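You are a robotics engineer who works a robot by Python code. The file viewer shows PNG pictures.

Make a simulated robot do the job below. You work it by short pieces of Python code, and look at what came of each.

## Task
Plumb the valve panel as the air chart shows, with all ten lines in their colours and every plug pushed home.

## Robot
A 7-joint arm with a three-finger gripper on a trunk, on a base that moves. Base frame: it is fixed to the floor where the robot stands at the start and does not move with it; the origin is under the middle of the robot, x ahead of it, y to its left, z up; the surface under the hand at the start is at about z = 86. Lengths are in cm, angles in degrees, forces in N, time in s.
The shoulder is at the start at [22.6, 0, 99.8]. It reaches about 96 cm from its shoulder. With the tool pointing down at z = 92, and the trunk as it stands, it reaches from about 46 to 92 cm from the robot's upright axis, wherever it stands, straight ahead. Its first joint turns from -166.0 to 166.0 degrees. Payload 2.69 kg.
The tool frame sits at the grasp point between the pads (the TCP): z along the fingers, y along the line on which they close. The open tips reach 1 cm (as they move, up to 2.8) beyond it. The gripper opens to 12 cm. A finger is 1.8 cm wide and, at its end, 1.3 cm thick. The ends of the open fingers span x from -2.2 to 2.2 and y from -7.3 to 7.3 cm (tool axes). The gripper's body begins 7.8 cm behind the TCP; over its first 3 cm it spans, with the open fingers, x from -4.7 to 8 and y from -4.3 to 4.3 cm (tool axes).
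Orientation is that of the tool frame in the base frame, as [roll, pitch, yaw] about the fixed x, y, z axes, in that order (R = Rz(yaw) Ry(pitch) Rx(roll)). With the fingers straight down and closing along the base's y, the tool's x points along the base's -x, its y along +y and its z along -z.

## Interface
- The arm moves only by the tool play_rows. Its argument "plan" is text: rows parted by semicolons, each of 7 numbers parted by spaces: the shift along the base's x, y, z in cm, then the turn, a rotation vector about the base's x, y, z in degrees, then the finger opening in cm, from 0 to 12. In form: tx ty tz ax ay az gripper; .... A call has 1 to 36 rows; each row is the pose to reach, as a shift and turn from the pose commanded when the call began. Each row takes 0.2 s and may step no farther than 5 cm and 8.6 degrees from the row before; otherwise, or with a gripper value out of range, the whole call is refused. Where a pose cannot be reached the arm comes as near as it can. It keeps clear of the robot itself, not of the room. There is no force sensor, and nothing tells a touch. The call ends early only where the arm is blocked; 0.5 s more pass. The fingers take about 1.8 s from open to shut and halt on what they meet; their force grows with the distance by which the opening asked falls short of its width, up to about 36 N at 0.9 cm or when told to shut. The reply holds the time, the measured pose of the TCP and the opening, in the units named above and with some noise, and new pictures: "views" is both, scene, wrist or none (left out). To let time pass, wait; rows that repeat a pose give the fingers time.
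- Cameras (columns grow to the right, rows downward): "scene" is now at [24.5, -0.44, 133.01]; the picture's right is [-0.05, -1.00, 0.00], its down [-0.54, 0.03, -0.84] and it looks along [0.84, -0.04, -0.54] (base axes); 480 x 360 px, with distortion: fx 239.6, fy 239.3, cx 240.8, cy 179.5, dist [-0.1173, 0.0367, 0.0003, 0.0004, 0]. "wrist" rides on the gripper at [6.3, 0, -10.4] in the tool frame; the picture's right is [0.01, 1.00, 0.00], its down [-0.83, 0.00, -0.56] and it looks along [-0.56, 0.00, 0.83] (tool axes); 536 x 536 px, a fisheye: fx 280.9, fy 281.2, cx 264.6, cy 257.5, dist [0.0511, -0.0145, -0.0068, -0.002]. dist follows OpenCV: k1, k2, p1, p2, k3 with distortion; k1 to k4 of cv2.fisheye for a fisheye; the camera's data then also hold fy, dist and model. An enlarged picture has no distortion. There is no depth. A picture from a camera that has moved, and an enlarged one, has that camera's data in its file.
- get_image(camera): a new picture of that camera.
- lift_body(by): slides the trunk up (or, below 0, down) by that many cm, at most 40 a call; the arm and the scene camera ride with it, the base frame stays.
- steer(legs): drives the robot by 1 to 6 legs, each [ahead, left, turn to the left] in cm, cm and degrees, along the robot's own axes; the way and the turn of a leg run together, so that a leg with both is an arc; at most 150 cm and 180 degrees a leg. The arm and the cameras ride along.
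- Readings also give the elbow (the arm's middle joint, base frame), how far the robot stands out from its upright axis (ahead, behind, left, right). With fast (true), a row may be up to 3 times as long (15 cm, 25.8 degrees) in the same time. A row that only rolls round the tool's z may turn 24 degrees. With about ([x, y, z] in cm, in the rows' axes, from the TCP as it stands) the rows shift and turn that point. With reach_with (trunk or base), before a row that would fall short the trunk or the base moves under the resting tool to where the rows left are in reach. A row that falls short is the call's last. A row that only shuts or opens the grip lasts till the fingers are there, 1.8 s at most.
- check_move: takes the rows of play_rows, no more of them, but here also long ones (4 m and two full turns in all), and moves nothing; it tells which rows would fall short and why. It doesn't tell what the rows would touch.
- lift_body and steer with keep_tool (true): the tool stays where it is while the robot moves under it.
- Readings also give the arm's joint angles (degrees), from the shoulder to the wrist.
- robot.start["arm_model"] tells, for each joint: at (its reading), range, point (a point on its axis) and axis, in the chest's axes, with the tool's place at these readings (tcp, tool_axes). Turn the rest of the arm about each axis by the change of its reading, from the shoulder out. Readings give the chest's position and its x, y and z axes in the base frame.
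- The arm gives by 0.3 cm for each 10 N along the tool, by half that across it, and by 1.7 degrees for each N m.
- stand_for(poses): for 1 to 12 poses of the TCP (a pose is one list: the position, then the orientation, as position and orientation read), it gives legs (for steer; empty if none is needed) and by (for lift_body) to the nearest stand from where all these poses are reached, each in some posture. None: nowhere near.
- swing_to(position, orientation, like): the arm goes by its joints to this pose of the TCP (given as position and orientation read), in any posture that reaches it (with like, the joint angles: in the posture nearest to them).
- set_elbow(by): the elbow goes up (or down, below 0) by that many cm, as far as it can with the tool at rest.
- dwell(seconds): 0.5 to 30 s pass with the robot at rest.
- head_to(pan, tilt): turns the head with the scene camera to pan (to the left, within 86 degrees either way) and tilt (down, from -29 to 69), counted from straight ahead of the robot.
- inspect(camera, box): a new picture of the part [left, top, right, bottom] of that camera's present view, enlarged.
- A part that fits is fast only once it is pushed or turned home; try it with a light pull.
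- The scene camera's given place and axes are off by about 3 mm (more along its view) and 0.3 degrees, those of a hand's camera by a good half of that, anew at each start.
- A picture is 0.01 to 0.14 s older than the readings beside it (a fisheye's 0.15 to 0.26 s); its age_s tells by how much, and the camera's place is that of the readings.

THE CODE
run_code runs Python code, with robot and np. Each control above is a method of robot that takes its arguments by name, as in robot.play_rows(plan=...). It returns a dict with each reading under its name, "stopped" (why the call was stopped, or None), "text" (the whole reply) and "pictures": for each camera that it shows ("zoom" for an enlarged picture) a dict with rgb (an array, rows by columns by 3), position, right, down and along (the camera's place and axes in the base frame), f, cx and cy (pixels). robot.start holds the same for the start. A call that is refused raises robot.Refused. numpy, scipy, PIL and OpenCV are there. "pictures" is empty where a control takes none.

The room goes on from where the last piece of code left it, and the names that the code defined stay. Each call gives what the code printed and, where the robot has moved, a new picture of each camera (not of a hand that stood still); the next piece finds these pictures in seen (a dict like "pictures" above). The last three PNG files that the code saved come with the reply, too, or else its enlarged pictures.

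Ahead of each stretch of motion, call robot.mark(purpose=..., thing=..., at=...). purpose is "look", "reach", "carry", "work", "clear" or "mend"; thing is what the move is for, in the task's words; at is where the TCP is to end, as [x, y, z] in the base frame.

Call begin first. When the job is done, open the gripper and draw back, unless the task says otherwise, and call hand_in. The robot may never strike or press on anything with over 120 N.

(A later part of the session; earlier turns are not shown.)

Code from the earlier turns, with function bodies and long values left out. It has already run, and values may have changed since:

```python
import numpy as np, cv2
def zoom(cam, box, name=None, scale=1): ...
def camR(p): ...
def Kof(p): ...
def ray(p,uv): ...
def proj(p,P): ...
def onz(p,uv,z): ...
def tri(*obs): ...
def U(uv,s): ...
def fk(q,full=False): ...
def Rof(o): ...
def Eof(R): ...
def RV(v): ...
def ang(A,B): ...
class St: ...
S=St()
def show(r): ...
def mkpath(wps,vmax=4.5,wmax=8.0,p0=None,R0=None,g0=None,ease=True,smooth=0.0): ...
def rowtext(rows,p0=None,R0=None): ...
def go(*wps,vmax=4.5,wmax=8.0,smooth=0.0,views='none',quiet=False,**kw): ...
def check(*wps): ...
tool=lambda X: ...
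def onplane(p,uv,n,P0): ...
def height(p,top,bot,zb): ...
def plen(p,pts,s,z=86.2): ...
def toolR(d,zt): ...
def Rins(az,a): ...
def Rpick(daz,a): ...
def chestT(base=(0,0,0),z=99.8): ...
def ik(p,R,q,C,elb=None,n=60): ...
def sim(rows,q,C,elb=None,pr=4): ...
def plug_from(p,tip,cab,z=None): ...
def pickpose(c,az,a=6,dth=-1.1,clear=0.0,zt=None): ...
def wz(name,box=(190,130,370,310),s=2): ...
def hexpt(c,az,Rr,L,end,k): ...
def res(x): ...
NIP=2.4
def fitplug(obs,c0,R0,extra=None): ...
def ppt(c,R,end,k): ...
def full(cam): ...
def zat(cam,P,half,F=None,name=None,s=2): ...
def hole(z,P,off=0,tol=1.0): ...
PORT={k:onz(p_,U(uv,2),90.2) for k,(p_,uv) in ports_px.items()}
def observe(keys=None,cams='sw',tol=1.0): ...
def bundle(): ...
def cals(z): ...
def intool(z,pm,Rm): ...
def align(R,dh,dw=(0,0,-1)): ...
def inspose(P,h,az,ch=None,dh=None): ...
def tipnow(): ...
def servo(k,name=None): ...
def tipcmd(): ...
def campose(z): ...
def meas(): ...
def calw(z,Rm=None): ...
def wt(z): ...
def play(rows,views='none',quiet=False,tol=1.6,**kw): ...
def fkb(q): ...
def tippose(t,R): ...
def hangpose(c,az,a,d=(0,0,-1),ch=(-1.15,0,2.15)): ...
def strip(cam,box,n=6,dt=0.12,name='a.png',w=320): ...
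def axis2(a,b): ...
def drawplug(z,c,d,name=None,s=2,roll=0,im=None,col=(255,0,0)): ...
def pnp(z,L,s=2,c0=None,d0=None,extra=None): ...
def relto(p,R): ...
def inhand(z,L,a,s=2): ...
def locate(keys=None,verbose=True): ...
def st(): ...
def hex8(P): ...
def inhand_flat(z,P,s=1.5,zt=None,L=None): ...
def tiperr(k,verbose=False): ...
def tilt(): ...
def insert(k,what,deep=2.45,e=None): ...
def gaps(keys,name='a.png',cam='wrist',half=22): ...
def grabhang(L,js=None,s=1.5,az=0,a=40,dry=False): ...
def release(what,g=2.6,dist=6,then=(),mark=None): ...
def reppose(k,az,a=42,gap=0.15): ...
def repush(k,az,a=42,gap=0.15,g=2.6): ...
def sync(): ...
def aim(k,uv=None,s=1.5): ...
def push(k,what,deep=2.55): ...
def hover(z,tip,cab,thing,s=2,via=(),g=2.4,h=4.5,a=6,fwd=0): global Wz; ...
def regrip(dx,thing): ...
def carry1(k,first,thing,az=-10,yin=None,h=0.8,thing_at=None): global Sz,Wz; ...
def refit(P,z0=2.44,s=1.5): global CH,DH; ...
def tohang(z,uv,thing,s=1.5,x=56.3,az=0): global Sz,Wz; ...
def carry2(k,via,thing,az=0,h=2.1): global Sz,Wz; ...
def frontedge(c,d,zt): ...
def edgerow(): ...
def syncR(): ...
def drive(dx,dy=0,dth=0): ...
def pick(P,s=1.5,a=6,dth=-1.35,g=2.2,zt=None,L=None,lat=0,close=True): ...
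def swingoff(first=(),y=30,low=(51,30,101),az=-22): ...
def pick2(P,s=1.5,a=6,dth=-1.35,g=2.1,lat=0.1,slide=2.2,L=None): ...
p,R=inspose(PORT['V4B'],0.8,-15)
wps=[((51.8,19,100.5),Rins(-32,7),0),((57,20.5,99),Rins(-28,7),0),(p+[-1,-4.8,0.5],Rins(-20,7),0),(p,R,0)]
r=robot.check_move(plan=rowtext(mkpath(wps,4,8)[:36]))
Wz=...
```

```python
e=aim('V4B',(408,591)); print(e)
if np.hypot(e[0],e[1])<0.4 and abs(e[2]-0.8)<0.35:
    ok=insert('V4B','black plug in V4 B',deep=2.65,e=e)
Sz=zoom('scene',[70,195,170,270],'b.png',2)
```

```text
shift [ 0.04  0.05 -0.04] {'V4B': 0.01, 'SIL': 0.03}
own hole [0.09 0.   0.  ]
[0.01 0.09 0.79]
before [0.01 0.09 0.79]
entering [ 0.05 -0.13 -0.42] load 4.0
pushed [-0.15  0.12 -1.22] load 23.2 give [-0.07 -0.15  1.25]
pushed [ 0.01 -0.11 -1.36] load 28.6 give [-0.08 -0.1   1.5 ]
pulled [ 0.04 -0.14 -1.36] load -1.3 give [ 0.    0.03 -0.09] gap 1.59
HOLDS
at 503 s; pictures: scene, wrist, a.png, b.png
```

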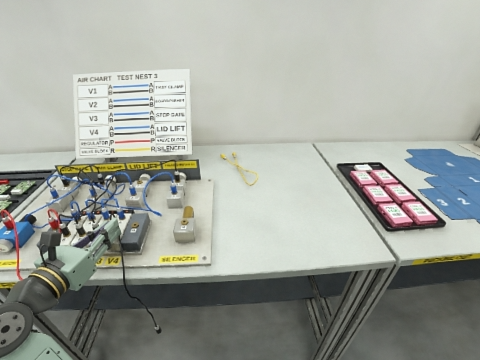

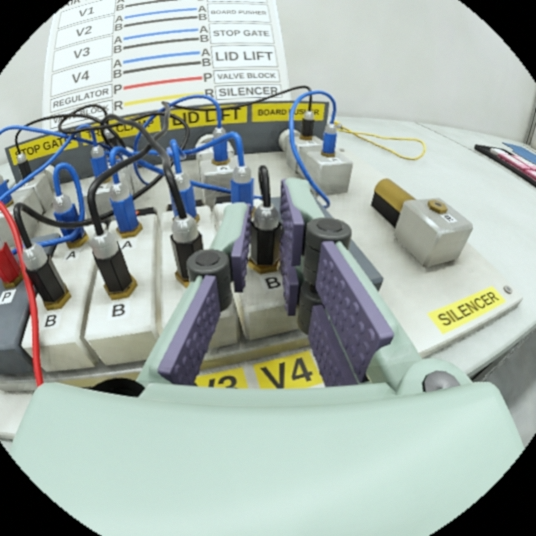

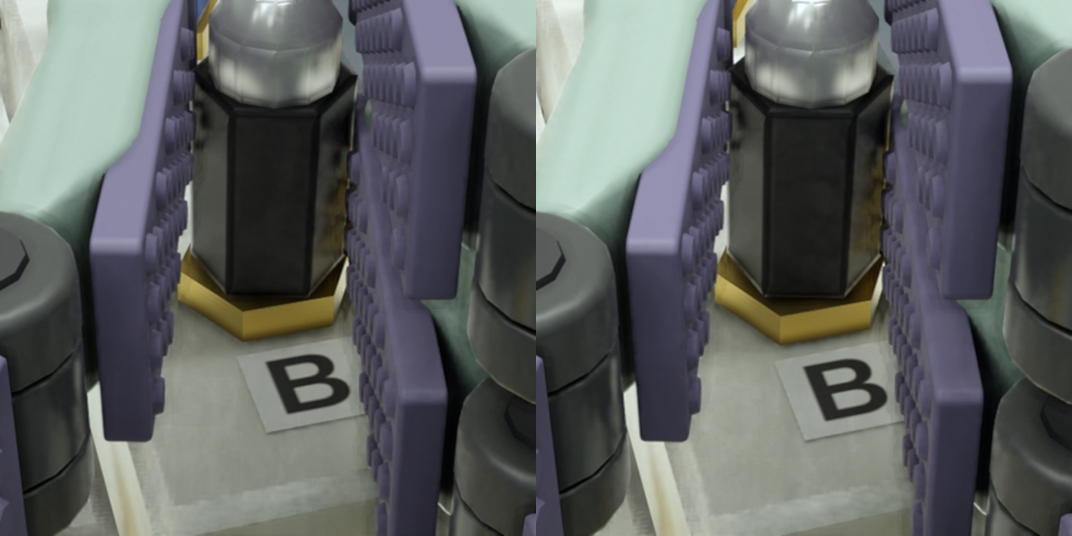

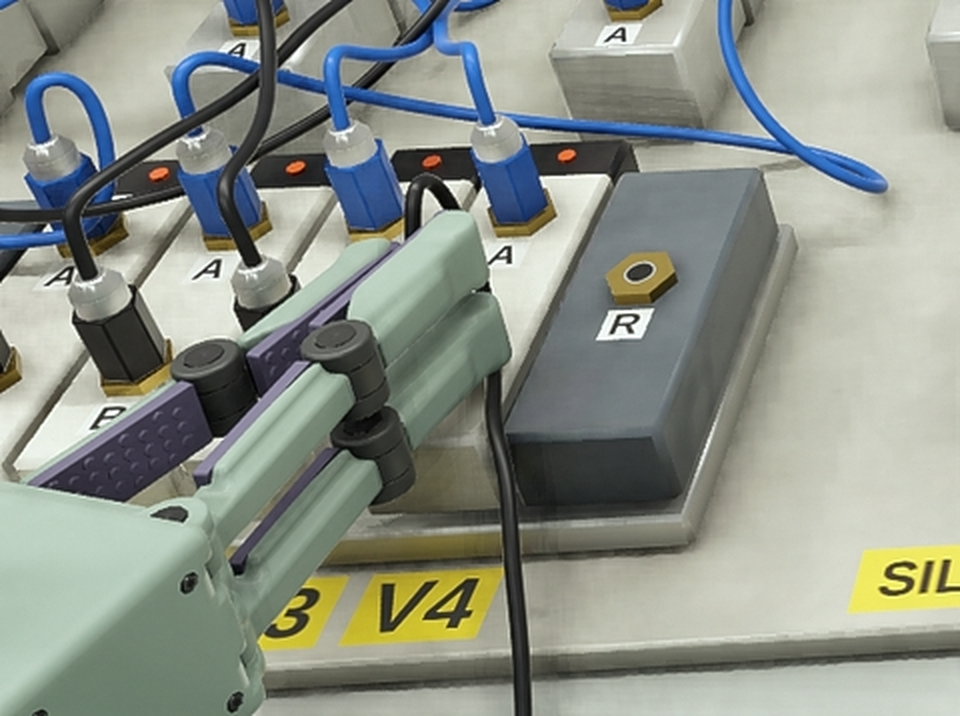

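```python
release('black plug in V4 B',g=2.2,dist=6)
gaps(['V2B','V4B','V4A'],'a.png')
Sh=zoom('scene',[90,270,210,360],'b.png',1.5)
```

```text
at 506 s; pictures: scene, wrist, a.png, b.png
```

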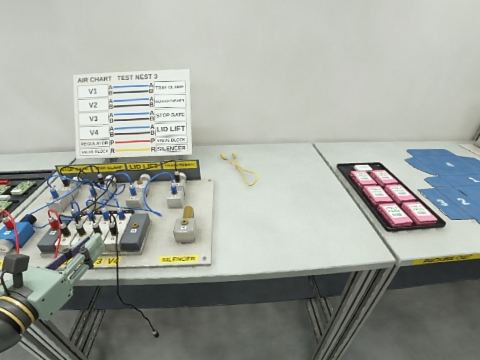

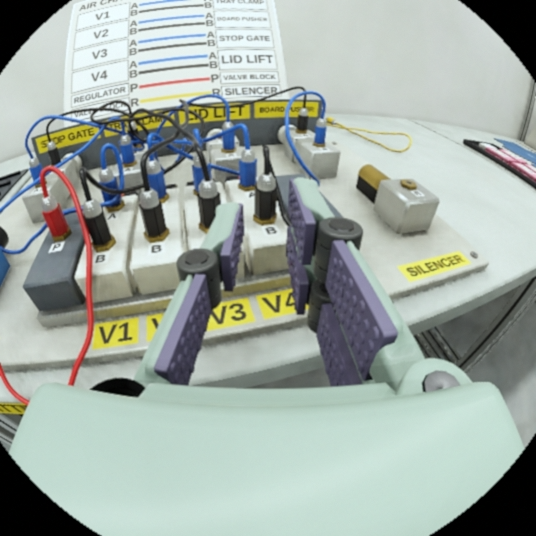

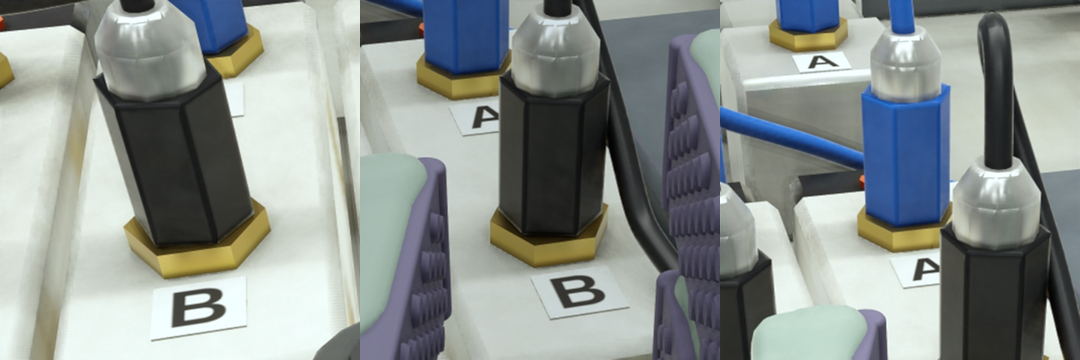

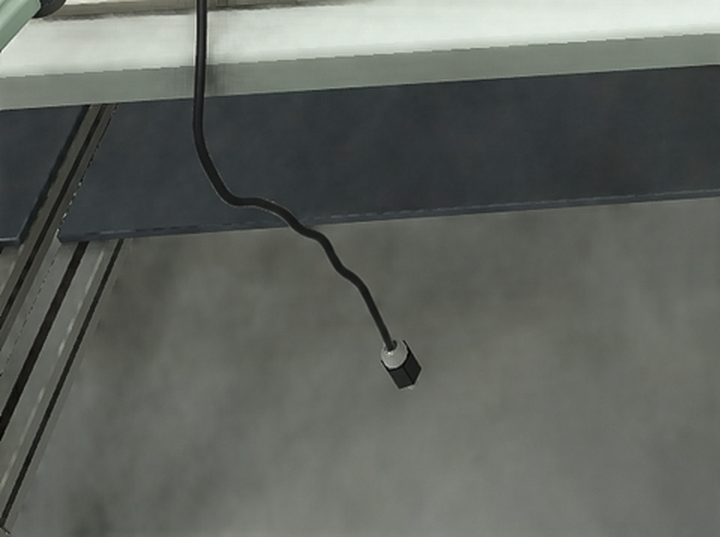

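```python
tohang(Sh,(402,368),'fourth black line, hanging plug',az=-12,x=56.2)
```

```text
guess [56.2  23.29 57.7 ]
t 508.6 pos [50.63, 24.25, 64.18] ori [-179.8, -49.8, -12.1] gap 4.48 
 q [-97.7, -9.9, 26.7, 132.3, 132.0, 108.2, 61.4] elb [24.48, -2.63, 62.8] base [-0.5, -0.02, -0.1] chest [12.2, 0.05, 98.51] stop None
 err [-0.21 -0.18  0.02] 0.24
at 509 s; pictures: scene, wrist, a.png, b.png
```

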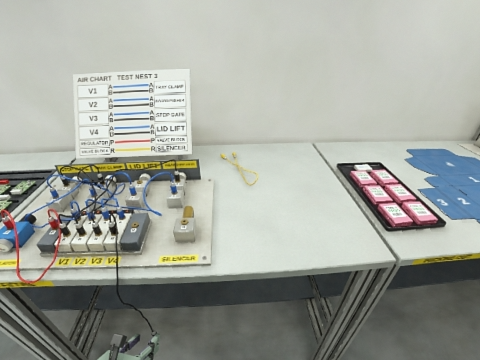

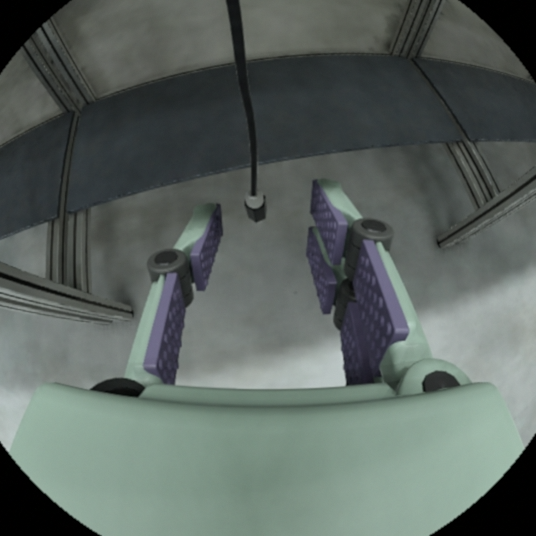

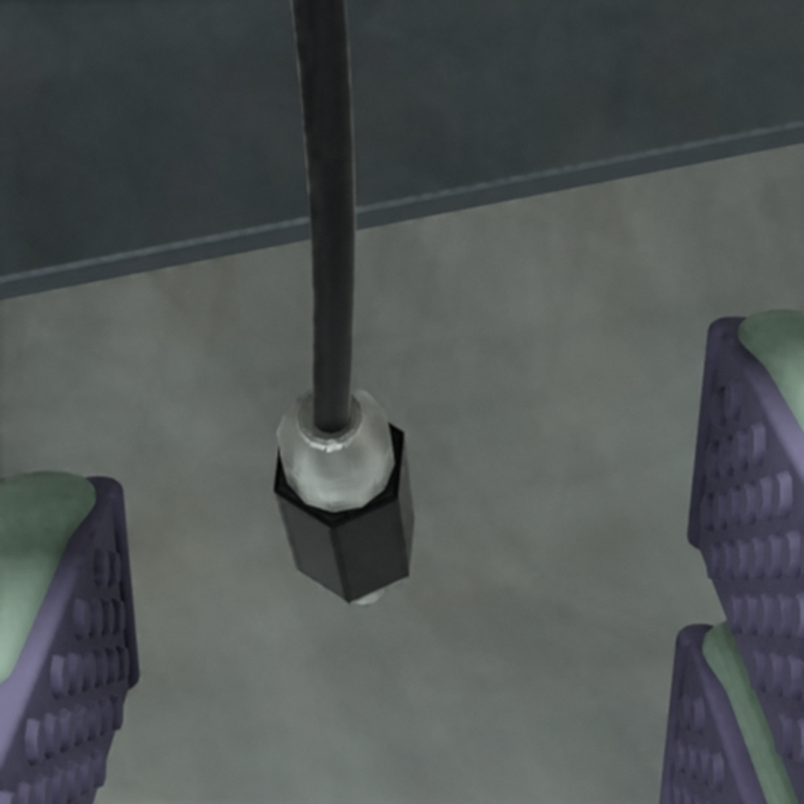

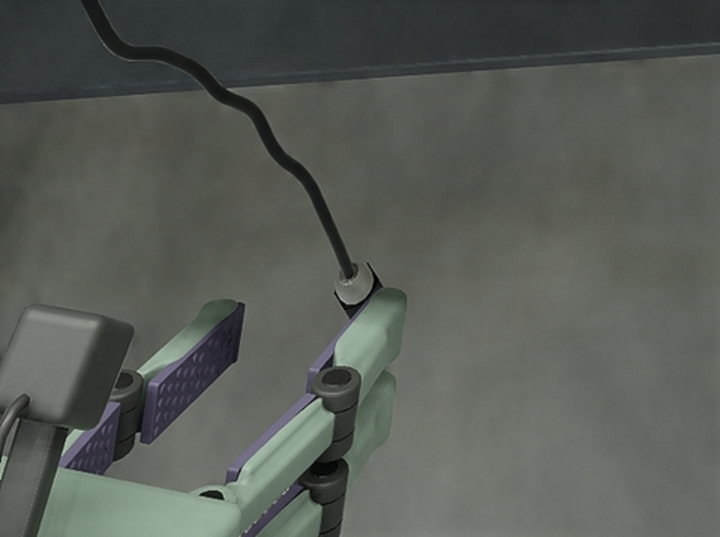

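```python
grabhang(hex8([(274,489),(333,527),(398,498),(405,432),(297,568),(349,603),(409,575),None])+[(-2.15,None,(331,417))],(349,273),az=-12)
```

```text
fit [56.19 23.66 56.87] axis [0.005, -0.06, -0.998] res 0.7 sd [0.08 0.01 0.17 0.31 0.45 0.62]
fit [56.16 23.67 56.94] axis [0.007, -0.061, -0.998] res 2.1 sd [0.07 0.01 0.15 0.31 0.42 0.62]
gap 1.37 [-93.9, -9.1, 29.1, 122.5, 133.4, 99.5, 61.5]
at 511 s; pictures: scene, wrist, a.png
```

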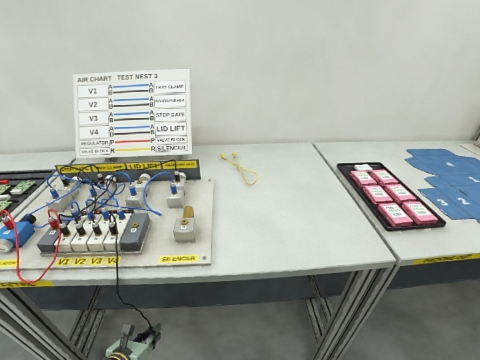

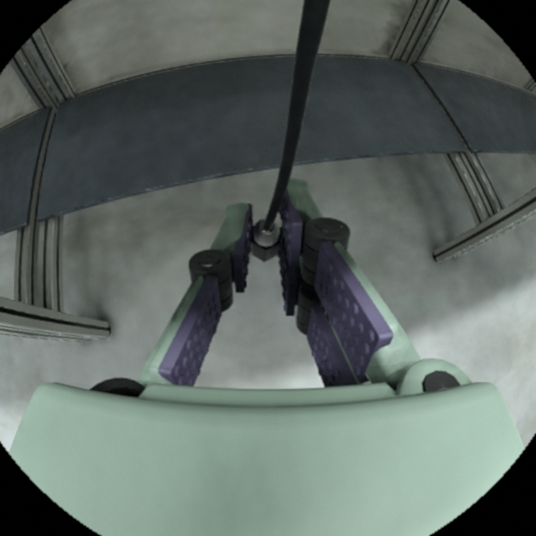

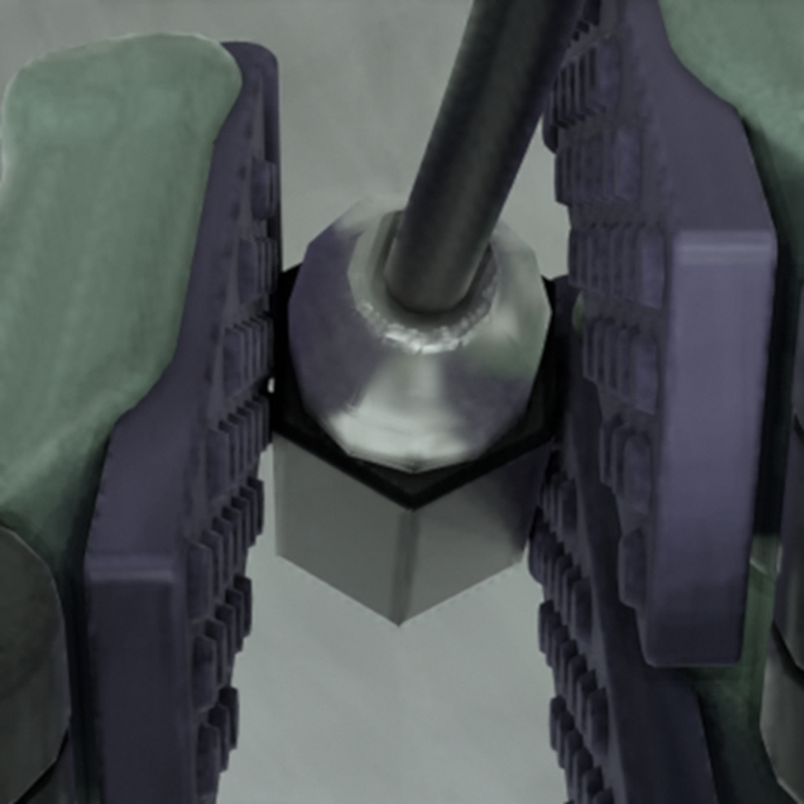

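```python
CH,DH=inhand(Wz,hex8([None,(273,430),(411,510),(553,438),None,(277,553),(400,626),(523,560)])+[(-2.15,None,(424,268))],40,1.5)
carry2('LL_B',[(52,33,106),(68,32,122),(84,31,124)],'fourth black line to LID LIFT B',az=0,h=9)
Wz=wz('a.png',(165,130,365,330),1.5); print(proj(calw(Wz),PORT['LL_B'])*1.5)
```

```text
fit [-1.27  0.02  2.37] axis [-0.766, -0.027, 0.643] res 3.1 sd [0.04 0.   0.06 0.28 0.19 0.2 ]
a 40.0 finger corner along plug 0.94 tip [-3.11 -0.04  3.92]
t 517.3 pos [85.9, 28.6, 105.03] ori [177.6, -50.0, 1.8] gap 1.37 
 q [-68.7, 89.3, 55.5, 83.9, 104.5, 75.0, -12.3] elb [37.81, 32.44, 100.44] base [-0.5, -0.03, -0.1] chest [12.2, -0.07, 98.71] stop None
 err [-0.11  0.06 -0.12] 0.05
[382.15 608.63]
at 517 s; pictures: scene, wrist, b.png, a.png
```

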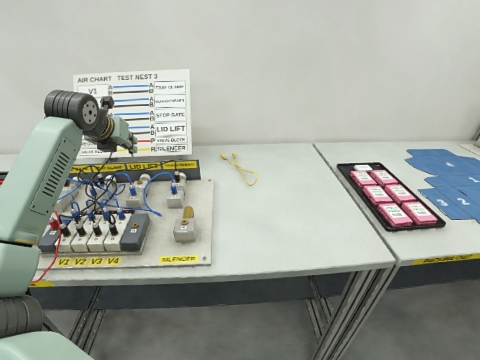

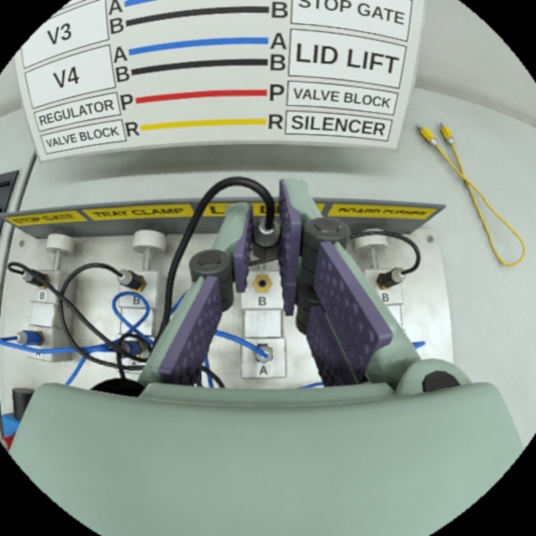

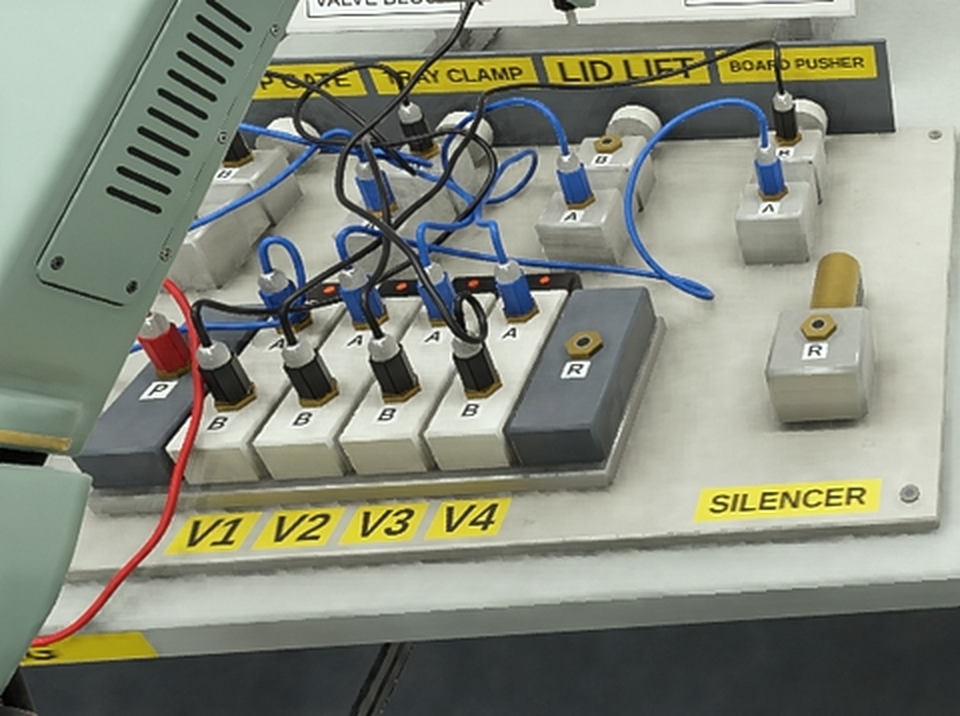

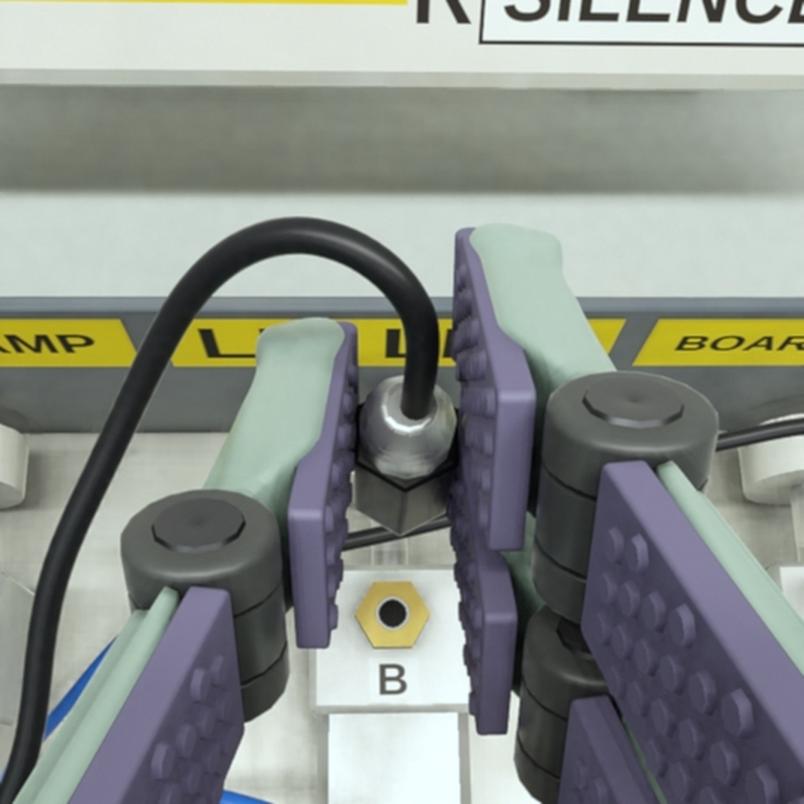

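```python
zw=calw(Wz); zs=cals(Sz)
# cable pixel in the wrist view against the cable's curve in the scene view
cs=[(520,88),(545,88),(570,87),(595,85),(620,81),(645,76),(670,68)]
for uvw in [(350,541),(395,535),(440,524)]:
    d=ray(zw,U(uvw,1.5)); best=None
    for t in np.arange(10,30,0.05):
        P=zw['position']+d/np.linalg.norm(d)*t; q=proj(zs,P)*2
        err=abs(q[1]-np.interp(q[0],[c[0] for c in cs],[c[1] for c in cs]))
        if best is None or err<best[0]: best=(err,P,q)
    print(best)
print(PORT['LL_B'])
```

```text
(np.float64(0.27114123603779205), array([87.74, 29.2 , 95.17]), array([584.53,  85.57]))
(np.float64(0.033691016870434964), array([87.89, 28.23, 95.15]), array([600.21,  84.2 ]))
(np.float64(0.127251560096866), array([88.14, 27.25, 95.16]), array([616.33,  81.72]))
[87.01 28.45 91.25]
at 517 s; pictures: none, as the robot has not moved
```

```python
p,R=inspose(PORT['LL_B'],2.1,0)
go((p+[-1.3,0,3.5],R,0),(p+[-1.2,0,0.2],R,0),(p,R,0),smooth=0.5,vmax=2.0)
Wz=wz('a.png',(205,190,325,310),1.5); print(proj(calw(Wz),PORT['LL_B'])*1.5); Sz=zat('scene',PORT['LL_B'],40,None,'b.png',2)
```

```text
t 518.8 pos [85.93, 28.44, 98.19] ori [177.3, -49.9, 2.0] gap 1.37 
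 q [-71.0, 83.8, 59.2, 88.9, 107.9, 71.4, -13.5] elb [36.84, 33.3, 95.42] base [-0.5, -0.03, -0.1] chest [12.05, 0.07, 97.59] stop None
 err [-0.08 -0.1  -0.06] 0.2
[380.36 498.28]
at 519 s; pictures: scene, wrist, a.png, b.png
```

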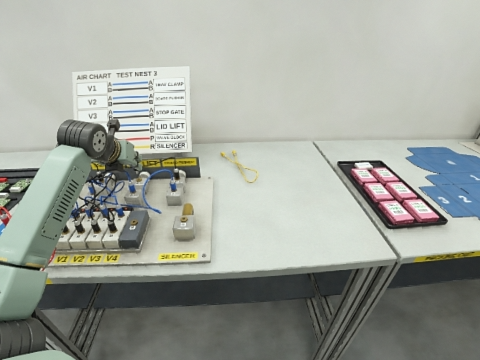

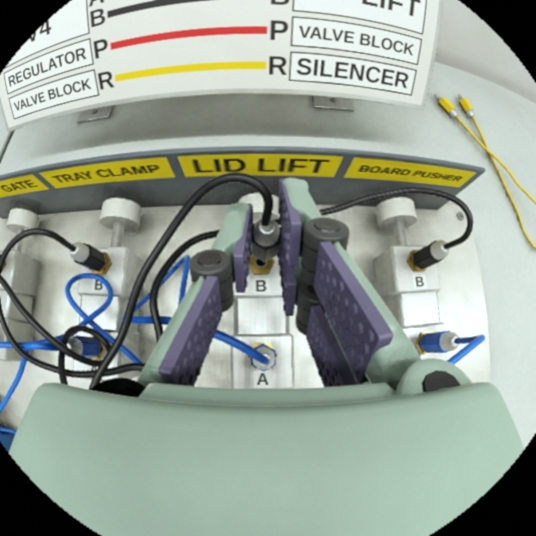

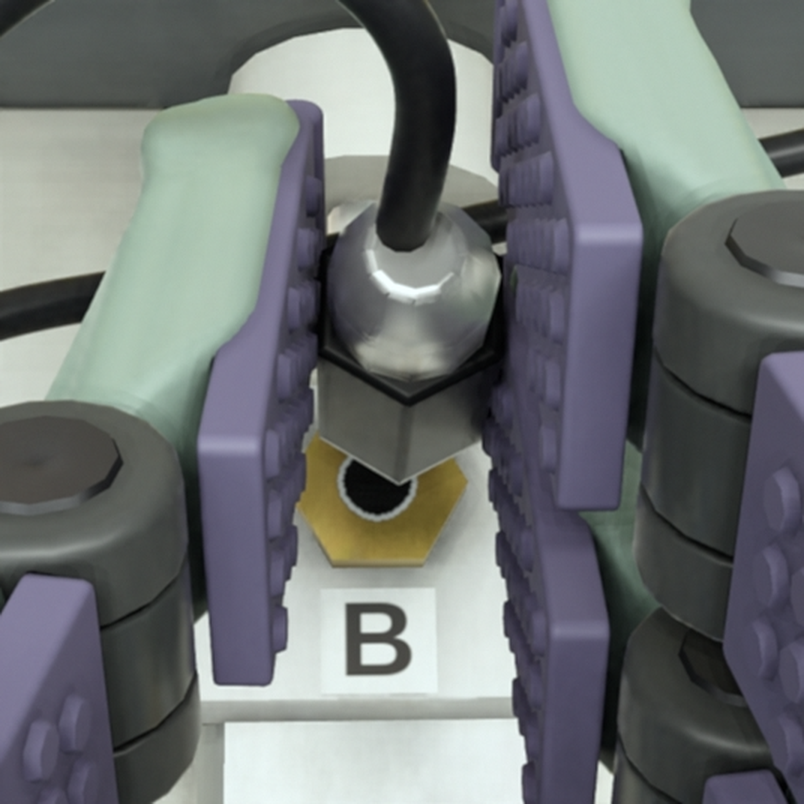

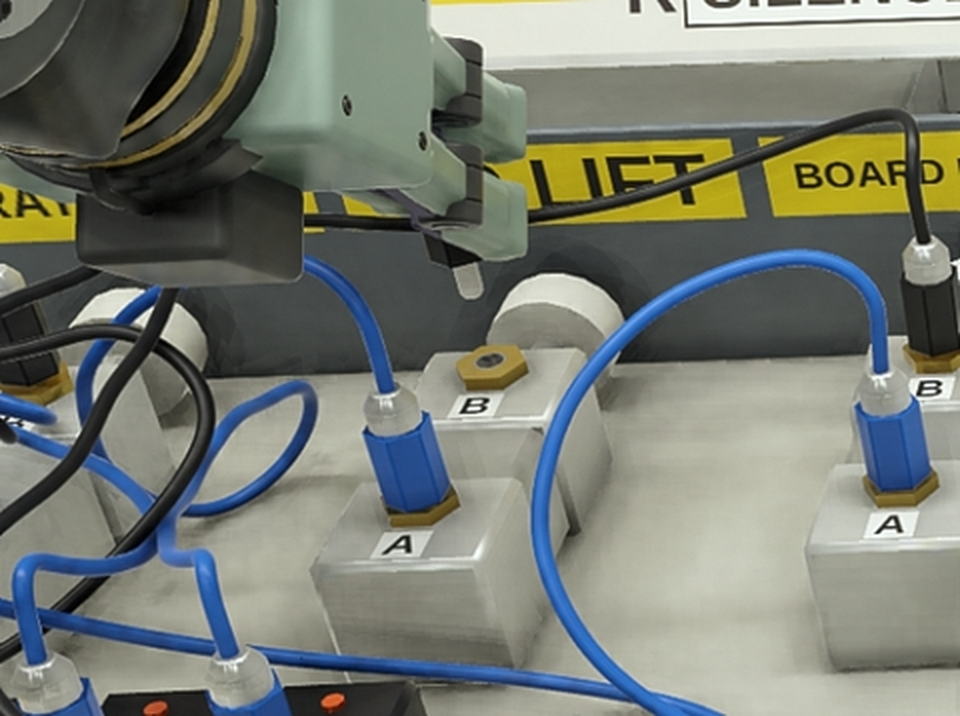

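```python
e=aim('LL_B',(378,483)); print(e)
if np.hypot(e[0],e[1])<0.4 and abs(e[2]-2.1)<0.35:
    ok=insert('LL_B','black plug in LID LIFT B',deep=2.6,e=e)
L2=zoom('scene',[195,135,285,200],'b.png',2.5)
```

```text
own hole [0.17 0.03 0.  ]
[-0.12 -0.13  2.23]
before [-0.12 -0.13  2.23]
no ports seen
entering [-0.07  0.06  0.08] load 8.5
NOT IN
at 521 s; pictures: scene, wrist, a.png, b.png
```

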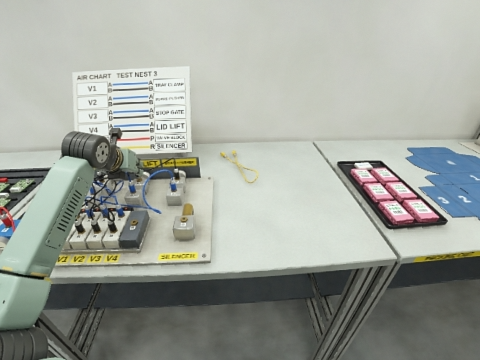

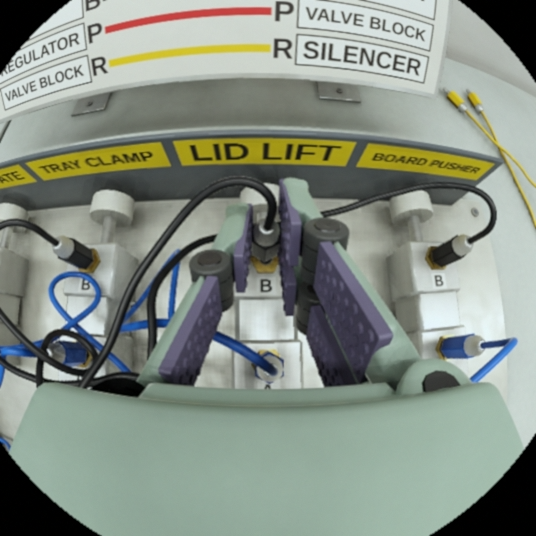

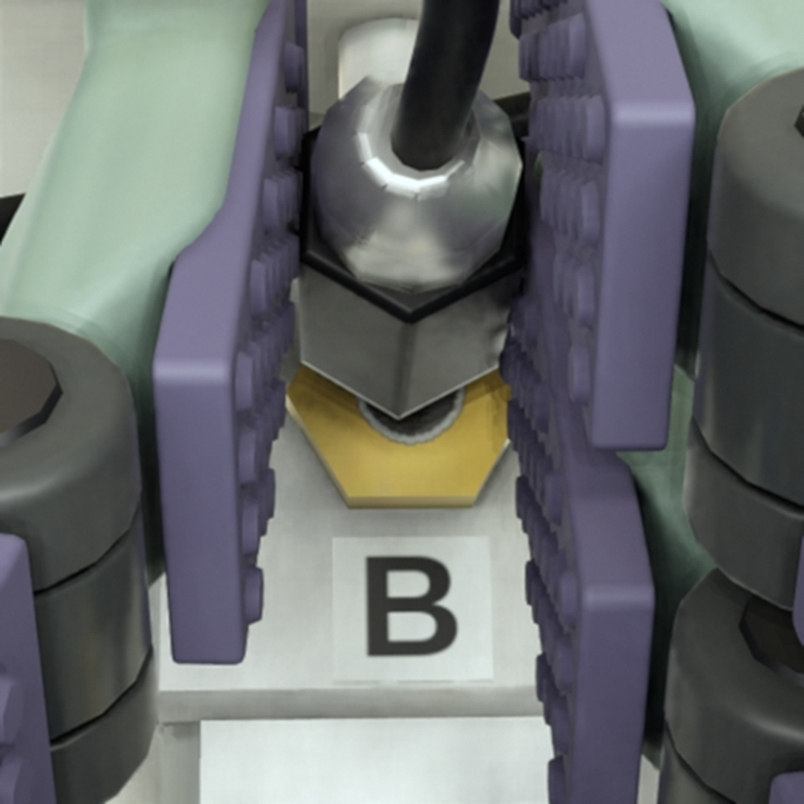

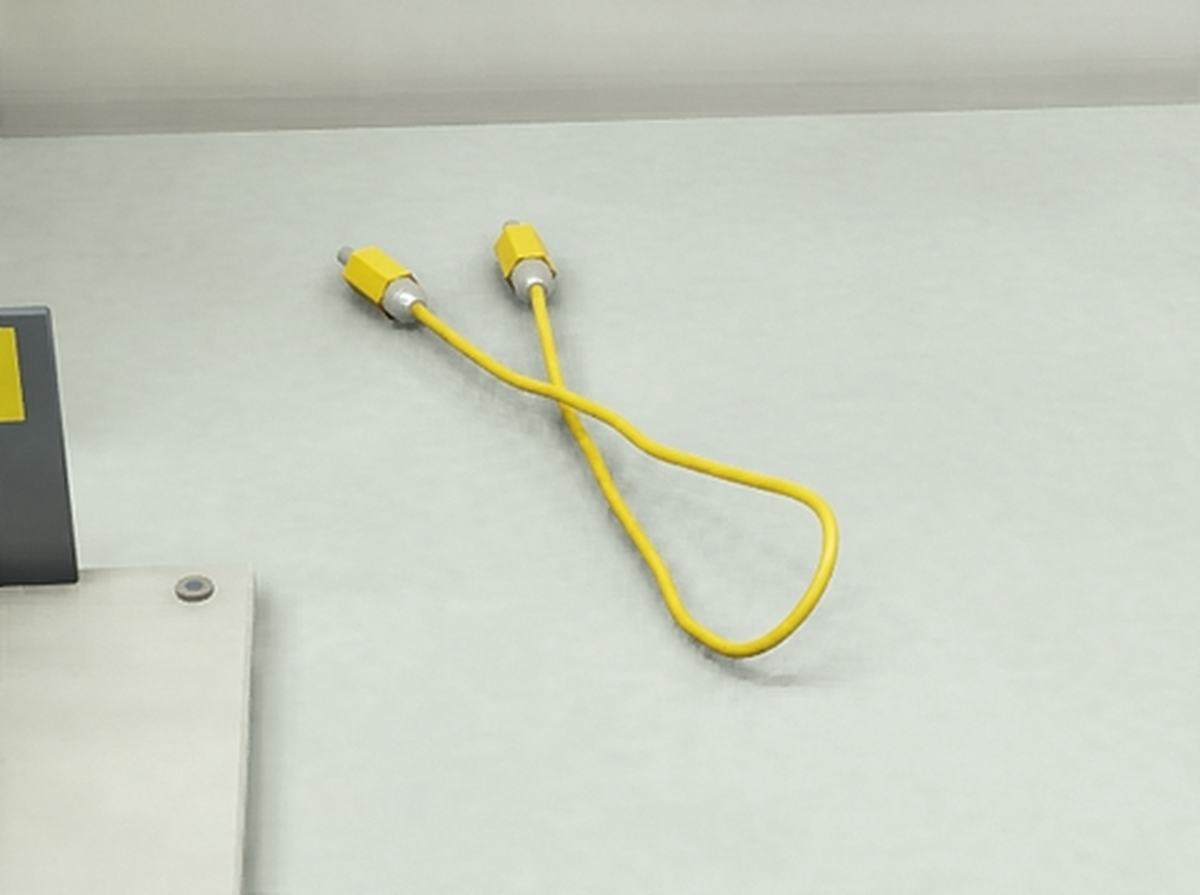

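```python
Wz=wz('a.png',(235,215,295,285),1.5); Sz=zat('scene',PORT['LL_B'],40,None,'b.png',2.5)
print(S.p, meas()[0], S.home, tipnow(), PORT['LL_B'])
```

```text
[86.11 28.64 95.46] [86.   28.62 96.21] [86.11 28.64 96.01] [87.07 28.53 91.33] [87.15 28.47 91.25]
at 521 s; pictures: a.png, b.png
```

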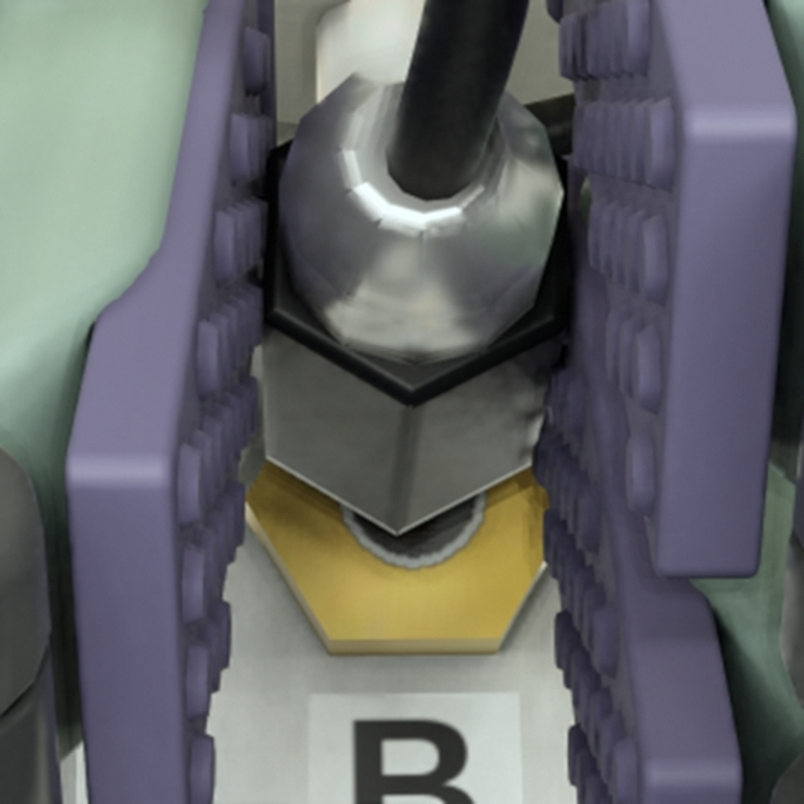

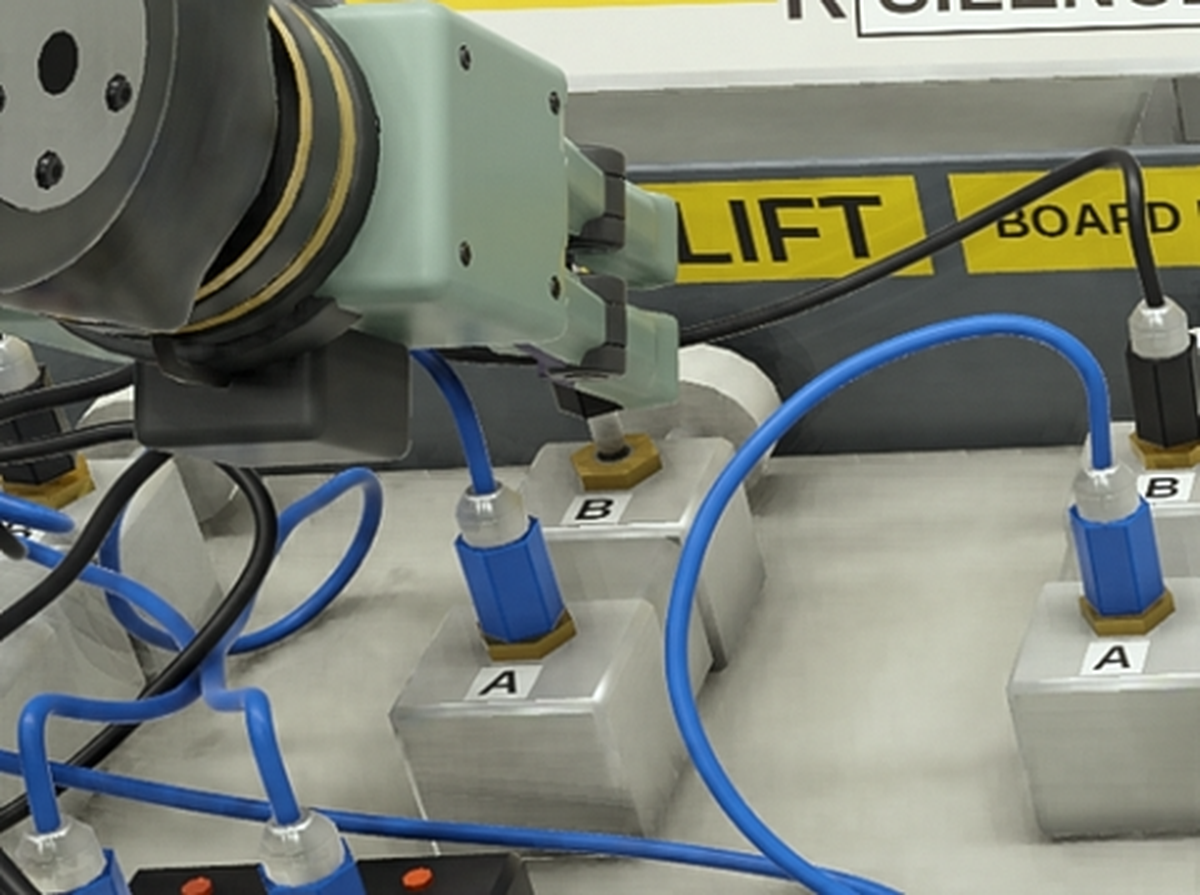

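```python
c2,d2=pnp(wt(Wz),hex8([None,(264,322),(412,407),(562,330),None,(266,459),(398,535),(533,464)])+[(-2.15,None,(424,152))],1.5,c0=CH,d0=DH); print(CH,DH)
zt=wt(Wz); Rm=meas()[1]
for c_,d_ in ((CH,DH),(c2,d2)):
    T=c_+d_*NIP
    for dz in (0,-0.08):
        Hh=onplane(zt,U((414,501),1.5),d_,T+d_*dz); print('tip - hole',Rm@(T-Hh))
zs=cals(Sz); print(onz(zs,U((609,447),2.5),91.5),onz(zs,U((617,454),2.5),91.25))
```

```text
fit [-1.39  0.02  2.55] axis [-0.77, -0.028, 0.637] res 1.9 sd [0.04 0.   0.06 0.27 0.18 0.18]
[-1.27  0.02  2.37] [-0.77 -0.03  0.64]
tip - hole [0.26 0.11 0.  ]
tip - hole [ 0.28  0.11 -0.08]
tip - hole [0.24 0.12 0.  ]
tip - hole [ 0.27  0.11 -0.08]
[86.83 28.43 91.5 ] [86.93 28.35 91.25]
at 521 s; pictures: none, as the robot has not moved
```

```python
PORT['LL_B'][:2]=(tipnow()-[0.26,0.11,0])[:2]
S.home=S.home+[-0.24,-0.11,0.1]
robot.mark(purpose='mend',thing='black plug in LID LIFT B, centre on the hole',at=(S.home-[0,0,0.55]).round(1).tolist())
go((S.p+[0,0,0.95],None,0),(S.home+[0,0,0.3],None,0),(S.home+[0,0,-0.55],None,0),vmax=0.45,quiet=True)
e=tiperr('LL_B'); print(e,tilt())
Wz=wz('a.png',(235,215,295,285),1.5); Sz=zat('scene',PORT['LL_B'],40,None,'b.png',2.5)
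```

```text
no ports seen
[ 0.15 -0.02 -0.29] 3.1254760539525357
at 522 s; pictures: scene, wrist, a.png, b.png
```

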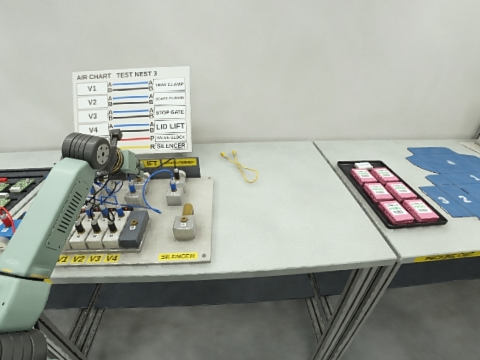

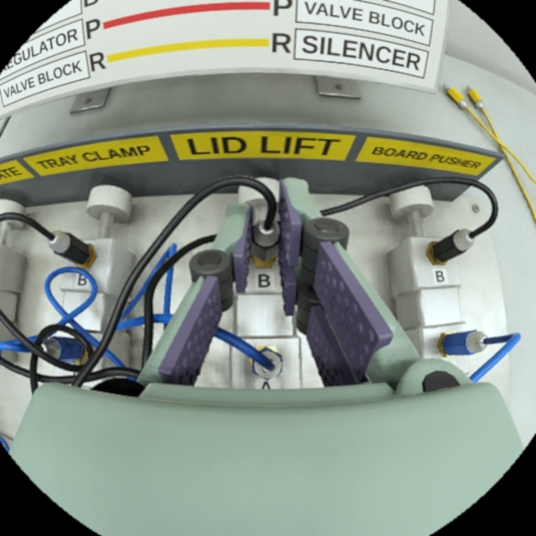

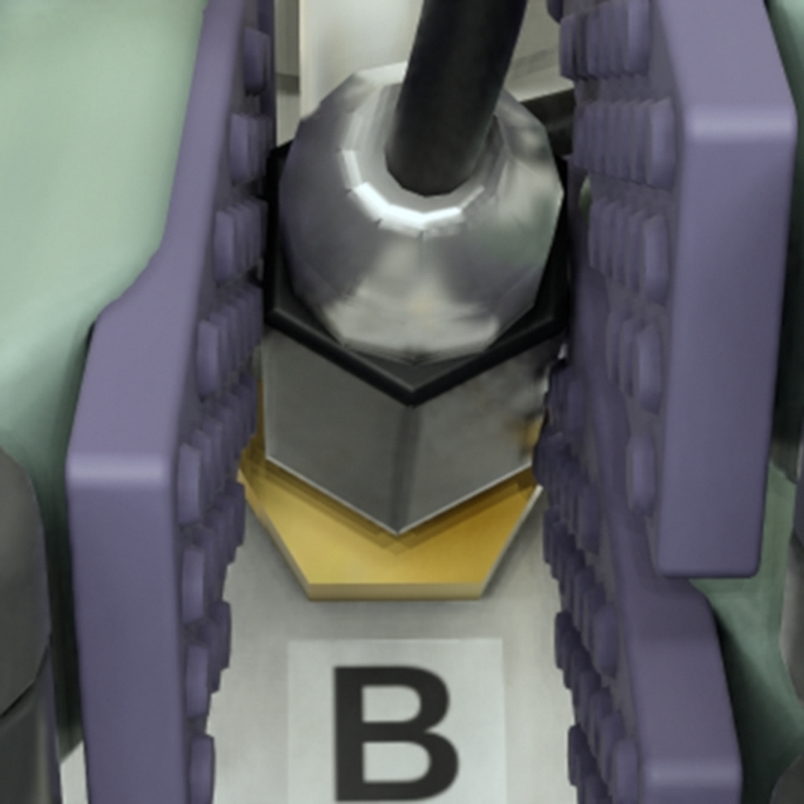

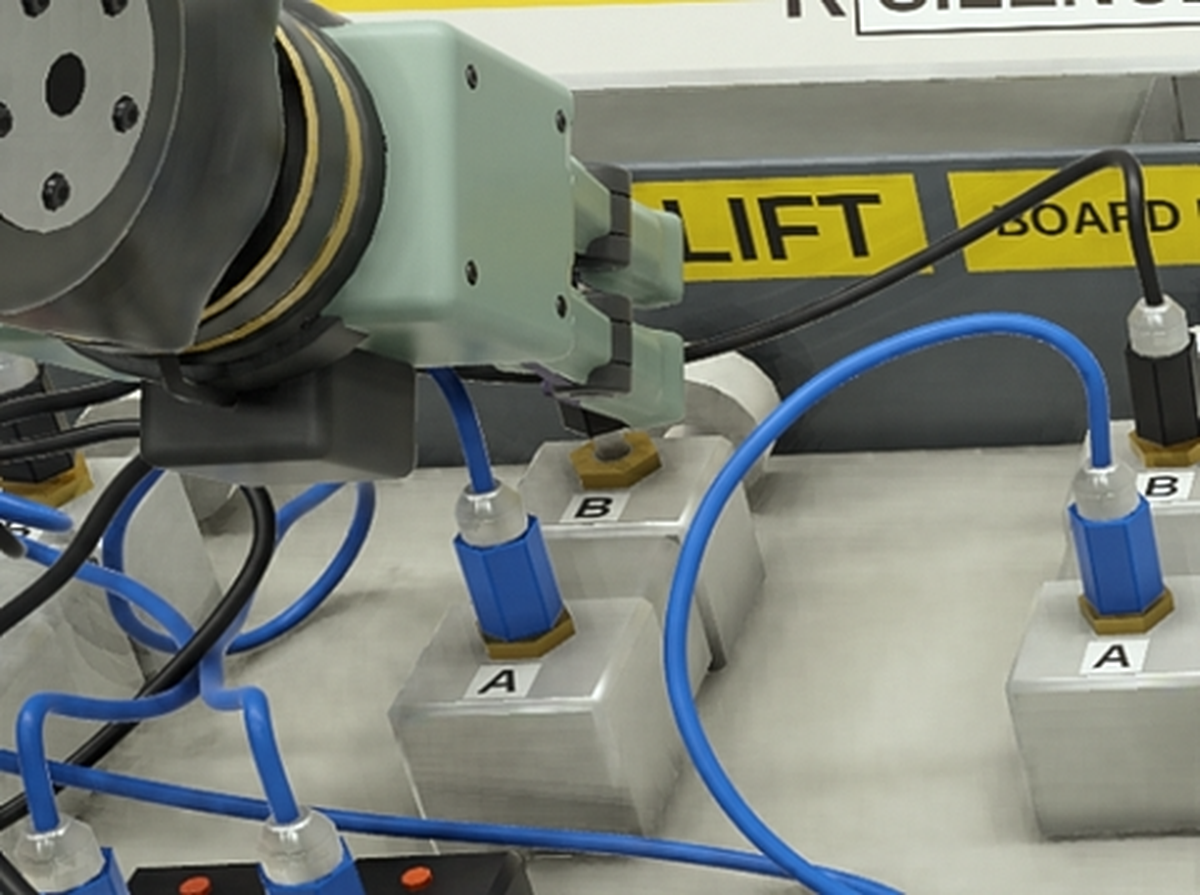

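```python
S.t0=0.0; S.home[0]-=0.04
robot.mark(purpose='work',thing='black plug in LID LIFT B, push home',at=(S.home-[0,0,1.25]).round(1).tolist())
ok=push('LL_B','black plug in LID LIFT B',2.7)
Sz=zat('scene',PORT['LL_B'],40,None,'b.png',2.5)
```

```text
no ports seen
pushed [ 0.23  0.03 -1.24] load 17.4 give [-0.08 -0.08  1.4 ]
no ports seen
pulled [ 0.18  0.05 -1.33] load -4.4 give [ 0.05 -0.08 -0.41] gap 1.37
HOLDS
at 525 s; pictures: scene, wrist, a.png, b.png
```

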